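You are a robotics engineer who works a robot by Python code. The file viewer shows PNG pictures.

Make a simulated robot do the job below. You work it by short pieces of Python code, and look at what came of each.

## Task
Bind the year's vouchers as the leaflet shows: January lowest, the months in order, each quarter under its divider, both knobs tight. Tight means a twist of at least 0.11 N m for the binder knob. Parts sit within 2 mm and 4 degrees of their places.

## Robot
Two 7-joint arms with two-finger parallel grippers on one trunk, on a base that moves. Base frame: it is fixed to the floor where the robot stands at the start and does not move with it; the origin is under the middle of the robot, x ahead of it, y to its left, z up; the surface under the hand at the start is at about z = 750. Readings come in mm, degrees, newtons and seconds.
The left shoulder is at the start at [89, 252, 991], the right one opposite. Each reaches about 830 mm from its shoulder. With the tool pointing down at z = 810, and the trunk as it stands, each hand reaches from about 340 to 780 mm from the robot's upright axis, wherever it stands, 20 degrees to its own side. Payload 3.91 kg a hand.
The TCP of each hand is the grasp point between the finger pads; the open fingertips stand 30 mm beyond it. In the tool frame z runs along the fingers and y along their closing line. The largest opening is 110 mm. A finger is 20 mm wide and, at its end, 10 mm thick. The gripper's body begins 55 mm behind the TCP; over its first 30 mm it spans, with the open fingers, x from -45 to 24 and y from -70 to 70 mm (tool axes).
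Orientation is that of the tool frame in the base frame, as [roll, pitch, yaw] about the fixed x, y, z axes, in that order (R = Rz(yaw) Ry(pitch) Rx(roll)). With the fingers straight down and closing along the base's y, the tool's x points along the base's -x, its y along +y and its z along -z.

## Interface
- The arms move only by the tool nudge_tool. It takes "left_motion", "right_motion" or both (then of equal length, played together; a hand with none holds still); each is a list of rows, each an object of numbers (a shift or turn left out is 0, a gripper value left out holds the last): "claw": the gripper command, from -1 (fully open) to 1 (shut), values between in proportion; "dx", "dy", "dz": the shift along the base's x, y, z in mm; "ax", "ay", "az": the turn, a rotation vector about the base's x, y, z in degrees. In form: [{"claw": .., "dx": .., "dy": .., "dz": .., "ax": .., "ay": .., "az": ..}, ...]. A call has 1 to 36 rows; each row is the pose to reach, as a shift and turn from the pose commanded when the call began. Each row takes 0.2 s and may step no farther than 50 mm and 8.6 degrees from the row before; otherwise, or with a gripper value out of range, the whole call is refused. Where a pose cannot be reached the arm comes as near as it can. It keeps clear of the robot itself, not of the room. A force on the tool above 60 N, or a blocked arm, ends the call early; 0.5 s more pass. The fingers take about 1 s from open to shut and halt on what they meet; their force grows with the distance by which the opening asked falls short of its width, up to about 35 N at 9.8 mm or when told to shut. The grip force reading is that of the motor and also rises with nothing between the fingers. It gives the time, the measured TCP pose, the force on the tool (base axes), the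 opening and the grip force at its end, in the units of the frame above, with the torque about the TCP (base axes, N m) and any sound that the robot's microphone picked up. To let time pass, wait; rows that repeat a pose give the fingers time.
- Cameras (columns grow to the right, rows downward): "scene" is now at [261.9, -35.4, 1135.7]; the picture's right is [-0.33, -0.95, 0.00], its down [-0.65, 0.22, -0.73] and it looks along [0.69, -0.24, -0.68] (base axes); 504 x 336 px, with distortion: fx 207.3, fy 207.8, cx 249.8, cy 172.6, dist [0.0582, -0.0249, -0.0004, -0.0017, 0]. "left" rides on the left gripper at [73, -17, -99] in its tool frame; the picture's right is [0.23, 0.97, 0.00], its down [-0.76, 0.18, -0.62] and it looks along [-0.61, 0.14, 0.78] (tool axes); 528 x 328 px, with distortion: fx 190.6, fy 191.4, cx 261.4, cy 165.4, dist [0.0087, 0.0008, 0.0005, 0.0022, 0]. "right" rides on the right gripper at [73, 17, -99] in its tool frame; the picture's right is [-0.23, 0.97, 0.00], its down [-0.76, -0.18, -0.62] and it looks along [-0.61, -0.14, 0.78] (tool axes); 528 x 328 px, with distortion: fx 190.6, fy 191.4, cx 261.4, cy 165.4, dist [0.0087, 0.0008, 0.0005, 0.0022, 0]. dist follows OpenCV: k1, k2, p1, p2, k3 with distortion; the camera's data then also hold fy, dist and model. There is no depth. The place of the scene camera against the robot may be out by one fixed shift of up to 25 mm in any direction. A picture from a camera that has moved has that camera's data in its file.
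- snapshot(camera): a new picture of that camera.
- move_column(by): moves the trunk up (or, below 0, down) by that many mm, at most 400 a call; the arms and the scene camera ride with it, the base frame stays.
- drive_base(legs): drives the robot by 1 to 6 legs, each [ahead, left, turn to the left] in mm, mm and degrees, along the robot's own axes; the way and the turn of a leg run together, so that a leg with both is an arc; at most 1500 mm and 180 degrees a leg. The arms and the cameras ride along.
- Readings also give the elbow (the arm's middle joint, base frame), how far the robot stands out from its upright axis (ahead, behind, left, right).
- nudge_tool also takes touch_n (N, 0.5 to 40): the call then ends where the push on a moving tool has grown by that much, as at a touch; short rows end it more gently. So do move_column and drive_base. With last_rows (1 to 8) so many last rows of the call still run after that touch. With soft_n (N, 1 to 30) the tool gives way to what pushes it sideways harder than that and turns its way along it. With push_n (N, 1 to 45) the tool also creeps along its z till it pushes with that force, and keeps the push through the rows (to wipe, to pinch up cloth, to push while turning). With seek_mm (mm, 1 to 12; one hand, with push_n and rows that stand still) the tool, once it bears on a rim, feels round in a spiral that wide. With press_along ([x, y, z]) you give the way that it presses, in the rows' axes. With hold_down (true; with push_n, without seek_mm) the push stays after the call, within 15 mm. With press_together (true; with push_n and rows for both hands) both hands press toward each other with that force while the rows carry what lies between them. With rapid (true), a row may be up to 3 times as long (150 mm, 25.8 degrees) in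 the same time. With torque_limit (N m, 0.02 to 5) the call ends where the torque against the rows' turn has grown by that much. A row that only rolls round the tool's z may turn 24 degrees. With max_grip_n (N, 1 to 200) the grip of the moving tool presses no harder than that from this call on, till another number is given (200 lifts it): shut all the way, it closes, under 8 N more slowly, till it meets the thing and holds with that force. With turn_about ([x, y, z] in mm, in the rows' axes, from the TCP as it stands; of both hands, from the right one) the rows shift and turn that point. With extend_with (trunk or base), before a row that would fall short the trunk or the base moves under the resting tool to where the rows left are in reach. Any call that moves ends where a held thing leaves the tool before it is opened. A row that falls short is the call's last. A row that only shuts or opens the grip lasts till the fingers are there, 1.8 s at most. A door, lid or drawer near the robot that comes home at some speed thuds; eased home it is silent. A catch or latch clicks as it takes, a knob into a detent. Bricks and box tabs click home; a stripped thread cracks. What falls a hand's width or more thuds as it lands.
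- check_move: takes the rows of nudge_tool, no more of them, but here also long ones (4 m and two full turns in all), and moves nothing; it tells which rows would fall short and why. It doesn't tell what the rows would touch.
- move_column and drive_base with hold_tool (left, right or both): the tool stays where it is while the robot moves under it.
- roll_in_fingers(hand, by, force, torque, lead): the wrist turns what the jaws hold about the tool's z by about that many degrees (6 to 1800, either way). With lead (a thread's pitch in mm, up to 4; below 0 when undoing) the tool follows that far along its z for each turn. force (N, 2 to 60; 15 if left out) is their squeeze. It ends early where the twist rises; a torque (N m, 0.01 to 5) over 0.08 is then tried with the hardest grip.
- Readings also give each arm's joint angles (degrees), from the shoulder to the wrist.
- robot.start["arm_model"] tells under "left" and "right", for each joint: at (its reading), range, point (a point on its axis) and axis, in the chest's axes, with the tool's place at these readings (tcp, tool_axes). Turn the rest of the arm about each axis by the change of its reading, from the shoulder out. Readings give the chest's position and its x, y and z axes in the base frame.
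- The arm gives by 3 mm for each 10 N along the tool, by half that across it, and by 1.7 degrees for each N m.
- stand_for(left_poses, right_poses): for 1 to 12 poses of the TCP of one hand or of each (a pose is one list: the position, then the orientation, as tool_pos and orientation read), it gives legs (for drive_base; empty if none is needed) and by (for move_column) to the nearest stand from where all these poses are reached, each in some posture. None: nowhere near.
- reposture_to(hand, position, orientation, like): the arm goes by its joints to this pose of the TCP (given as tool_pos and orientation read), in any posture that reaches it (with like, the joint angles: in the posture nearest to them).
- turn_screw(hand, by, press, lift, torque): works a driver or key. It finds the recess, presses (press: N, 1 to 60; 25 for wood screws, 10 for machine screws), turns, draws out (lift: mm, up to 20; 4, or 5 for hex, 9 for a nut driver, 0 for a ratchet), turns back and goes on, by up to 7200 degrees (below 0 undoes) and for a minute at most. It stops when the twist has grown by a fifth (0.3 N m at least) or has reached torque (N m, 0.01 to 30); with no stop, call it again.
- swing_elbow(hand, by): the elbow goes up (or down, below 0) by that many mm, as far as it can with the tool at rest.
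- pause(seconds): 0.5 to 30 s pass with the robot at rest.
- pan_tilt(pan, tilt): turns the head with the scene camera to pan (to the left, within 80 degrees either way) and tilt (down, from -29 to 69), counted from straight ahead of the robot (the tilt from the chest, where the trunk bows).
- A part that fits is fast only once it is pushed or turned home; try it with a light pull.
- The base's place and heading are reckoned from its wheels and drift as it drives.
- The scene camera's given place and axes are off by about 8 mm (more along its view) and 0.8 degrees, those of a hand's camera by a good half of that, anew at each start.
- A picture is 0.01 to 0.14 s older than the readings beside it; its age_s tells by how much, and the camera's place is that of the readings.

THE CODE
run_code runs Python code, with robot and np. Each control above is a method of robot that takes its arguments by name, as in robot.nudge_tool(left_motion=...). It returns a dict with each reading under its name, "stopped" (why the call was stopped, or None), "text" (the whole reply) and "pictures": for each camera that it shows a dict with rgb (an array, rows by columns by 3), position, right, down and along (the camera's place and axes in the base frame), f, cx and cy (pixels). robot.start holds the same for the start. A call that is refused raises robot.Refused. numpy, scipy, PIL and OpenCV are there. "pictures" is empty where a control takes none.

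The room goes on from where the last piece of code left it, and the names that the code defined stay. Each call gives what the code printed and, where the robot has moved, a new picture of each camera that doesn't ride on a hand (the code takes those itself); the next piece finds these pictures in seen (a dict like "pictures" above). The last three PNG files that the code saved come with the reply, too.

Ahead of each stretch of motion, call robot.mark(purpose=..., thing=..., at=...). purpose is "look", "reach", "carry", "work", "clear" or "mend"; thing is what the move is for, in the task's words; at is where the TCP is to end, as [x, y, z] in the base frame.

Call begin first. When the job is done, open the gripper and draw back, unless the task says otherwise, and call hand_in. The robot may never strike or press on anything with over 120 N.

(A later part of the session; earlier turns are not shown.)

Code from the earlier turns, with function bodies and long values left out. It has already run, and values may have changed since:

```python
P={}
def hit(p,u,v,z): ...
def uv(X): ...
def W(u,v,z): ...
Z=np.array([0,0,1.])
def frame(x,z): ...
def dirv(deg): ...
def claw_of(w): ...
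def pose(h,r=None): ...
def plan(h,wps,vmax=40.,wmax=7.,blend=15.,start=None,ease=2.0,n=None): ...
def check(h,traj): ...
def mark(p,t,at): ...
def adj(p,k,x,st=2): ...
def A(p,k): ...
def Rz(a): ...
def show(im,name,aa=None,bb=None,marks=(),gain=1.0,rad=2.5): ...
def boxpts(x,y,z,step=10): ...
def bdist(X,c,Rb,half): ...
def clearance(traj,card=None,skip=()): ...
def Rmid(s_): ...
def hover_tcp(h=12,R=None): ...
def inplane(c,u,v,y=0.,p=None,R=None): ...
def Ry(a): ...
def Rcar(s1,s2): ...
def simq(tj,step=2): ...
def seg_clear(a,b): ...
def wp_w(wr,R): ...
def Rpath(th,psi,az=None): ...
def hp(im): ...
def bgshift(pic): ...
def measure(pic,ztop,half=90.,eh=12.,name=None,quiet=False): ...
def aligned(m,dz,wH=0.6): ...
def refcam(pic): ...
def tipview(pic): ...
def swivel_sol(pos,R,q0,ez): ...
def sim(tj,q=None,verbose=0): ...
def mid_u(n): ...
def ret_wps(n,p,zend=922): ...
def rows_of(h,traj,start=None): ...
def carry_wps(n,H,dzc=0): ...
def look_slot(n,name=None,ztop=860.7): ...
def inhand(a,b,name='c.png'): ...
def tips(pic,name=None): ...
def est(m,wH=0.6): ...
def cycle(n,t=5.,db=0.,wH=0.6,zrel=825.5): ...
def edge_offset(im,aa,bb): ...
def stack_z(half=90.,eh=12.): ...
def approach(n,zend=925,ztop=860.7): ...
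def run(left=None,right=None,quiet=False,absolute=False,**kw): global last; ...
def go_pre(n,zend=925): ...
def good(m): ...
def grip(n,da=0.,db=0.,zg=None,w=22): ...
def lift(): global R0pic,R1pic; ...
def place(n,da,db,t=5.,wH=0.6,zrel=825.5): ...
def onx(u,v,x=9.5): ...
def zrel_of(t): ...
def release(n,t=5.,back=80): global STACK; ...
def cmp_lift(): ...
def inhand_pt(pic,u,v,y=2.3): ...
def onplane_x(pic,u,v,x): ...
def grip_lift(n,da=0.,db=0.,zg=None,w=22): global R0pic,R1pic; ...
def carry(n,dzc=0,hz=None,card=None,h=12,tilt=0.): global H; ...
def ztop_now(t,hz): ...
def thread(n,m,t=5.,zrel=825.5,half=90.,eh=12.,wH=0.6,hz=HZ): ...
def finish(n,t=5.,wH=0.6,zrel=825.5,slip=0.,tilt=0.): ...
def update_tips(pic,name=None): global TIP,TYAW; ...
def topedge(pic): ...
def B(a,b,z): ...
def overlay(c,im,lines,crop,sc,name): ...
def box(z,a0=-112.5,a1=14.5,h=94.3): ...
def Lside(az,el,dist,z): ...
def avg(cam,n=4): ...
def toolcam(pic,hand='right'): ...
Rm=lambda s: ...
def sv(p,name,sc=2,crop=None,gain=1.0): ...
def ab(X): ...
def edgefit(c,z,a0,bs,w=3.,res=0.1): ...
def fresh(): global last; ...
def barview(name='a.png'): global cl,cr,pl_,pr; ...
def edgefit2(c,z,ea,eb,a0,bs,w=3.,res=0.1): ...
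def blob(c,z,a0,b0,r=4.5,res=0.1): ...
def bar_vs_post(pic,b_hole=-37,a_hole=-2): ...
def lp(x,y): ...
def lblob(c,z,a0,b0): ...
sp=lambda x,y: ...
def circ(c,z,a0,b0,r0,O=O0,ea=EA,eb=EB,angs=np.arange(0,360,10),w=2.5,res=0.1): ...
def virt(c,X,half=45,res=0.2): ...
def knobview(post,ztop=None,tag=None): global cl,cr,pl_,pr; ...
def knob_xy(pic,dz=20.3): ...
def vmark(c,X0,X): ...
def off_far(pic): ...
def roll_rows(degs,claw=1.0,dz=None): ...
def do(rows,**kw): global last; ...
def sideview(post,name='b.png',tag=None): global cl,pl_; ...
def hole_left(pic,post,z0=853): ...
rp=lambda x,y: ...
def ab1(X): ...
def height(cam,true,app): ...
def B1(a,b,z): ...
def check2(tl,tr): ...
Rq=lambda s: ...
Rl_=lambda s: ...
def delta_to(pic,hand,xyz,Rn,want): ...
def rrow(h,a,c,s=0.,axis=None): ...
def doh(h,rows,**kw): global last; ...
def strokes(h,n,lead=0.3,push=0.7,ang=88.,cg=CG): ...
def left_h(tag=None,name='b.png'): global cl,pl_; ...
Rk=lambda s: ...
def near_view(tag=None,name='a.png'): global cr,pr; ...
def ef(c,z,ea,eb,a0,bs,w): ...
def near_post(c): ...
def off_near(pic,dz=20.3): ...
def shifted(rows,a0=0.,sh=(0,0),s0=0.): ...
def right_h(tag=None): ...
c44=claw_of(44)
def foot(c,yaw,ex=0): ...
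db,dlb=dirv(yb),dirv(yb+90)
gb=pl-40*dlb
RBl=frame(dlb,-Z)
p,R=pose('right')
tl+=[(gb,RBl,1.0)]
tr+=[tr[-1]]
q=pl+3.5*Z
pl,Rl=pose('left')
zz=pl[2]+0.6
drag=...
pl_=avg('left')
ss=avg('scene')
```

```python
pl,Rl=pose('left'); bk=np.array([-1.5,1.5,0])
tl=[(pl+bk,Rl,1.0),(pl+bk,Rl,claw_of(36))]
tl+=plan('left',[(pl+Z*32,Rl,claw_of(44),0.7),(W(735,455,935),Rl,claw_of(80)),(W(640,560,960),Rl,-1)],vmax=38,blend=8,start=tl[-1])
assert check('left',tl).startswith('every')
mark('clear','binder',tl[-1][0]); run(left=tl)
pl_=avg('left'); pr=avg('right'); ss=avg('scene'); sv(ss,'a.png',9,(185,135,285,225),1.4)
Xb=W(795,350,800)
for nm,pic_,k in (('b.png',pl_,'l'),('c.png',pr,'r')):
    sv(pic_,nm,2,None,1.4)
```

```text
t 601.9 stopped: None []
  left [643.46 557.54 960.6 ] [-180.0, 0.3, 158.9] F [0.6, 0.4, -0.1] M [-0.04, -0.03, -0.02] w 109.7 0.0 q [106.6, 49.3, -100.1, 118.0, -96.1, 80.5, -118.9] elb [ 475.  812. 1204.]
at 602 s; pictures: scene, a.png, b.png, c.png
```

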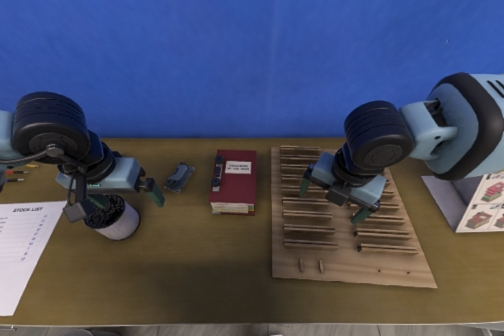

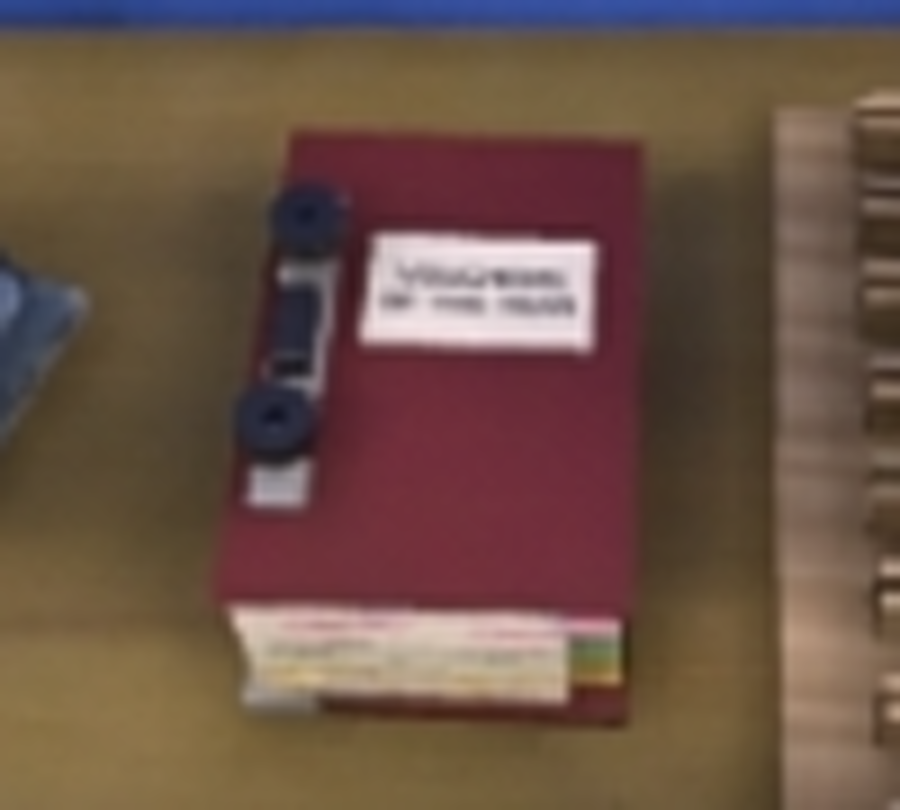

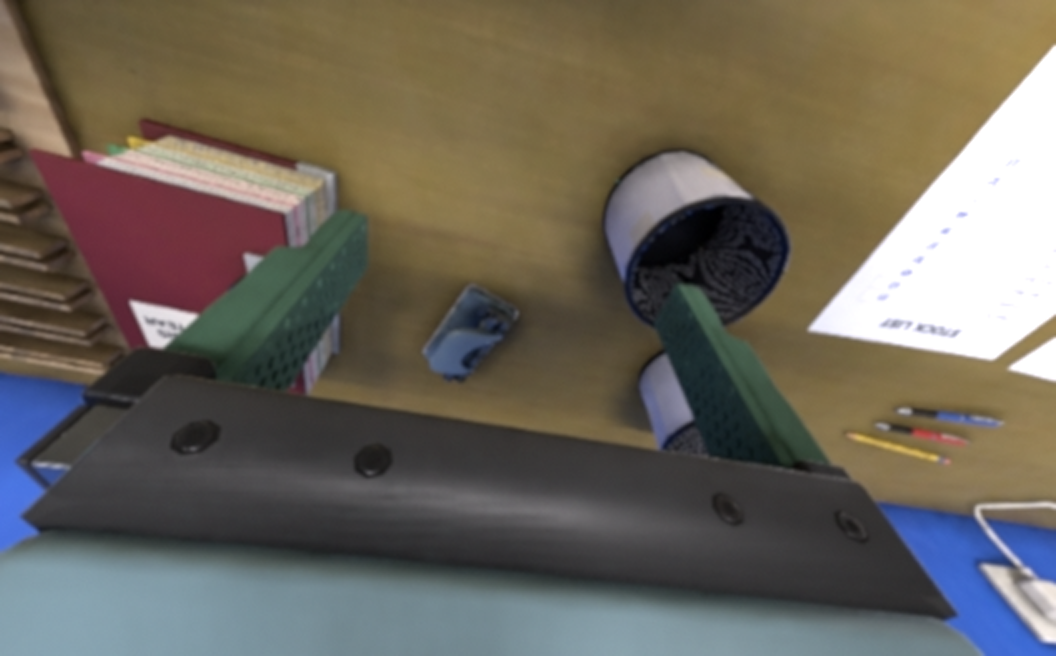

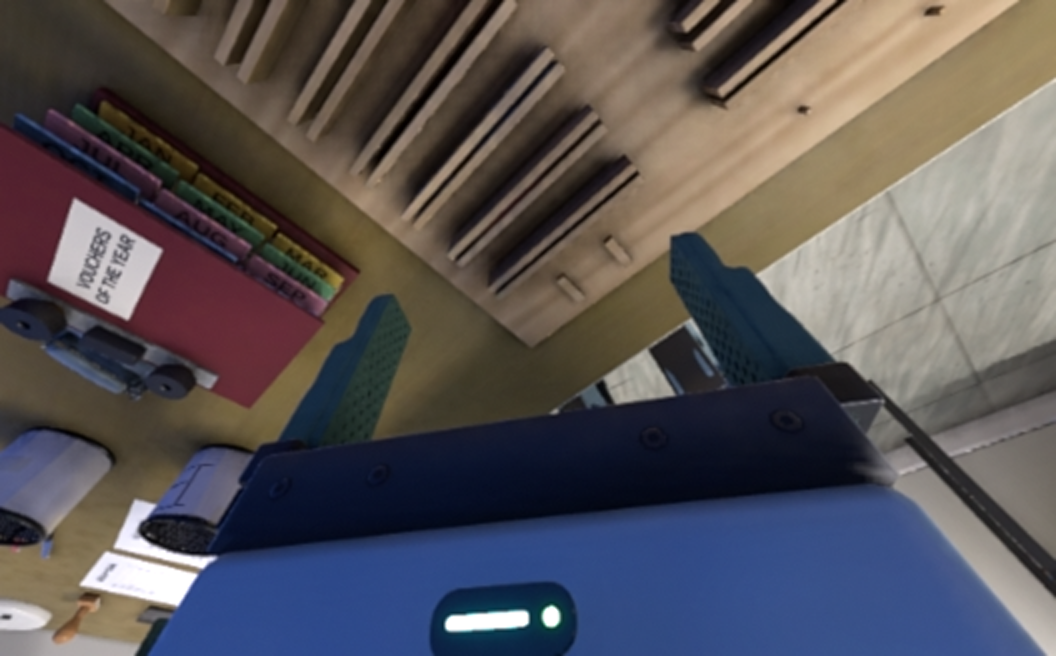

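```python
cr=A(pr,'r'); cs=A(ss,'s')
im,aa,bb=virt(cr,W(795,290,795),115,0.2); show(np.clip(im/255*2.2,0,1)**0.7*255,'a.png')
sp=lambda x,y:(185+(x+0.5)/9-0.5,135+(y+0.5)/9-0.5)
cov=np.array([uv(hit(cs,*sp(*xy),827))[:2] for xy in ((291,130),(644,145),(632,616),(214,600))]); print(cov.round(1))
print('base corners',uv(hit(cs,*sp(628,725),750))[:2],uv(hit(cs,*sp(243,712),750))[:2])
print('knobs',uv(hit(cs,*sp(307,215),848)),uv(hit(cs,*sp(274,416),848)))
d0=np.abs(P['Sbar']['rgb'].astype(float)-ss['rgb']).mean(2); print(pose('left')[0],pose('right')[0])
```

```text
[[887.  410.2]
 [878.4 282.4]
 [691.3 290.7]
 [698.3 418.2]]
base corners [689.05 291.08] [695.42 421.06]
knobs [830.92 397.47 848.  ] [751.06 401.61 848.  ]
[799.  294.1 960.6] [ 645.8 -104.5  944.6]
at 602 s; pictures: a.png
```

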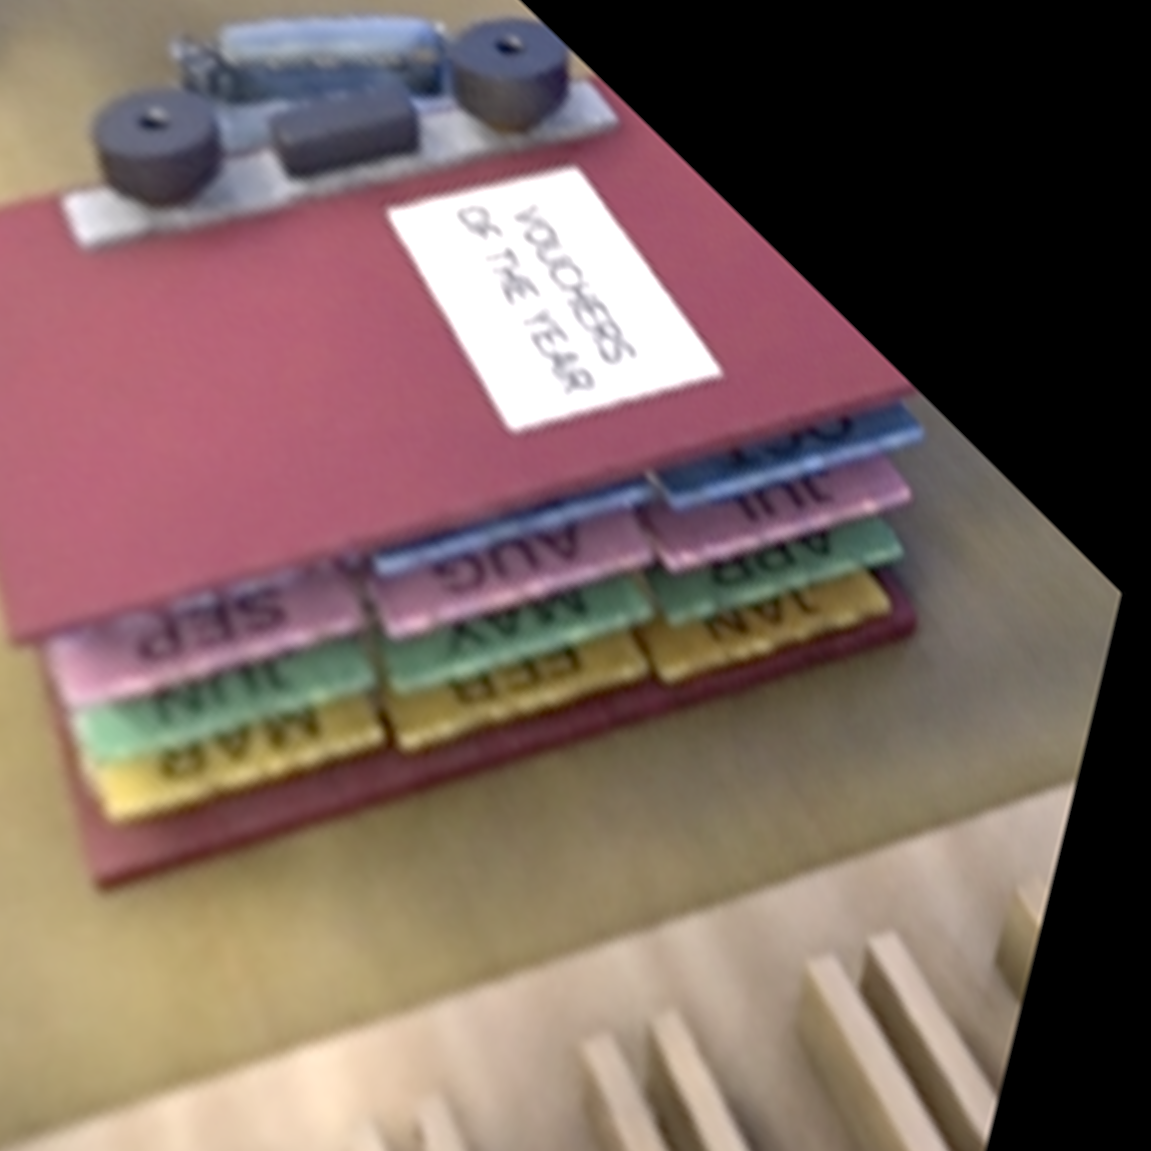

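Request:
hand_in()

```text
Handed in.
```

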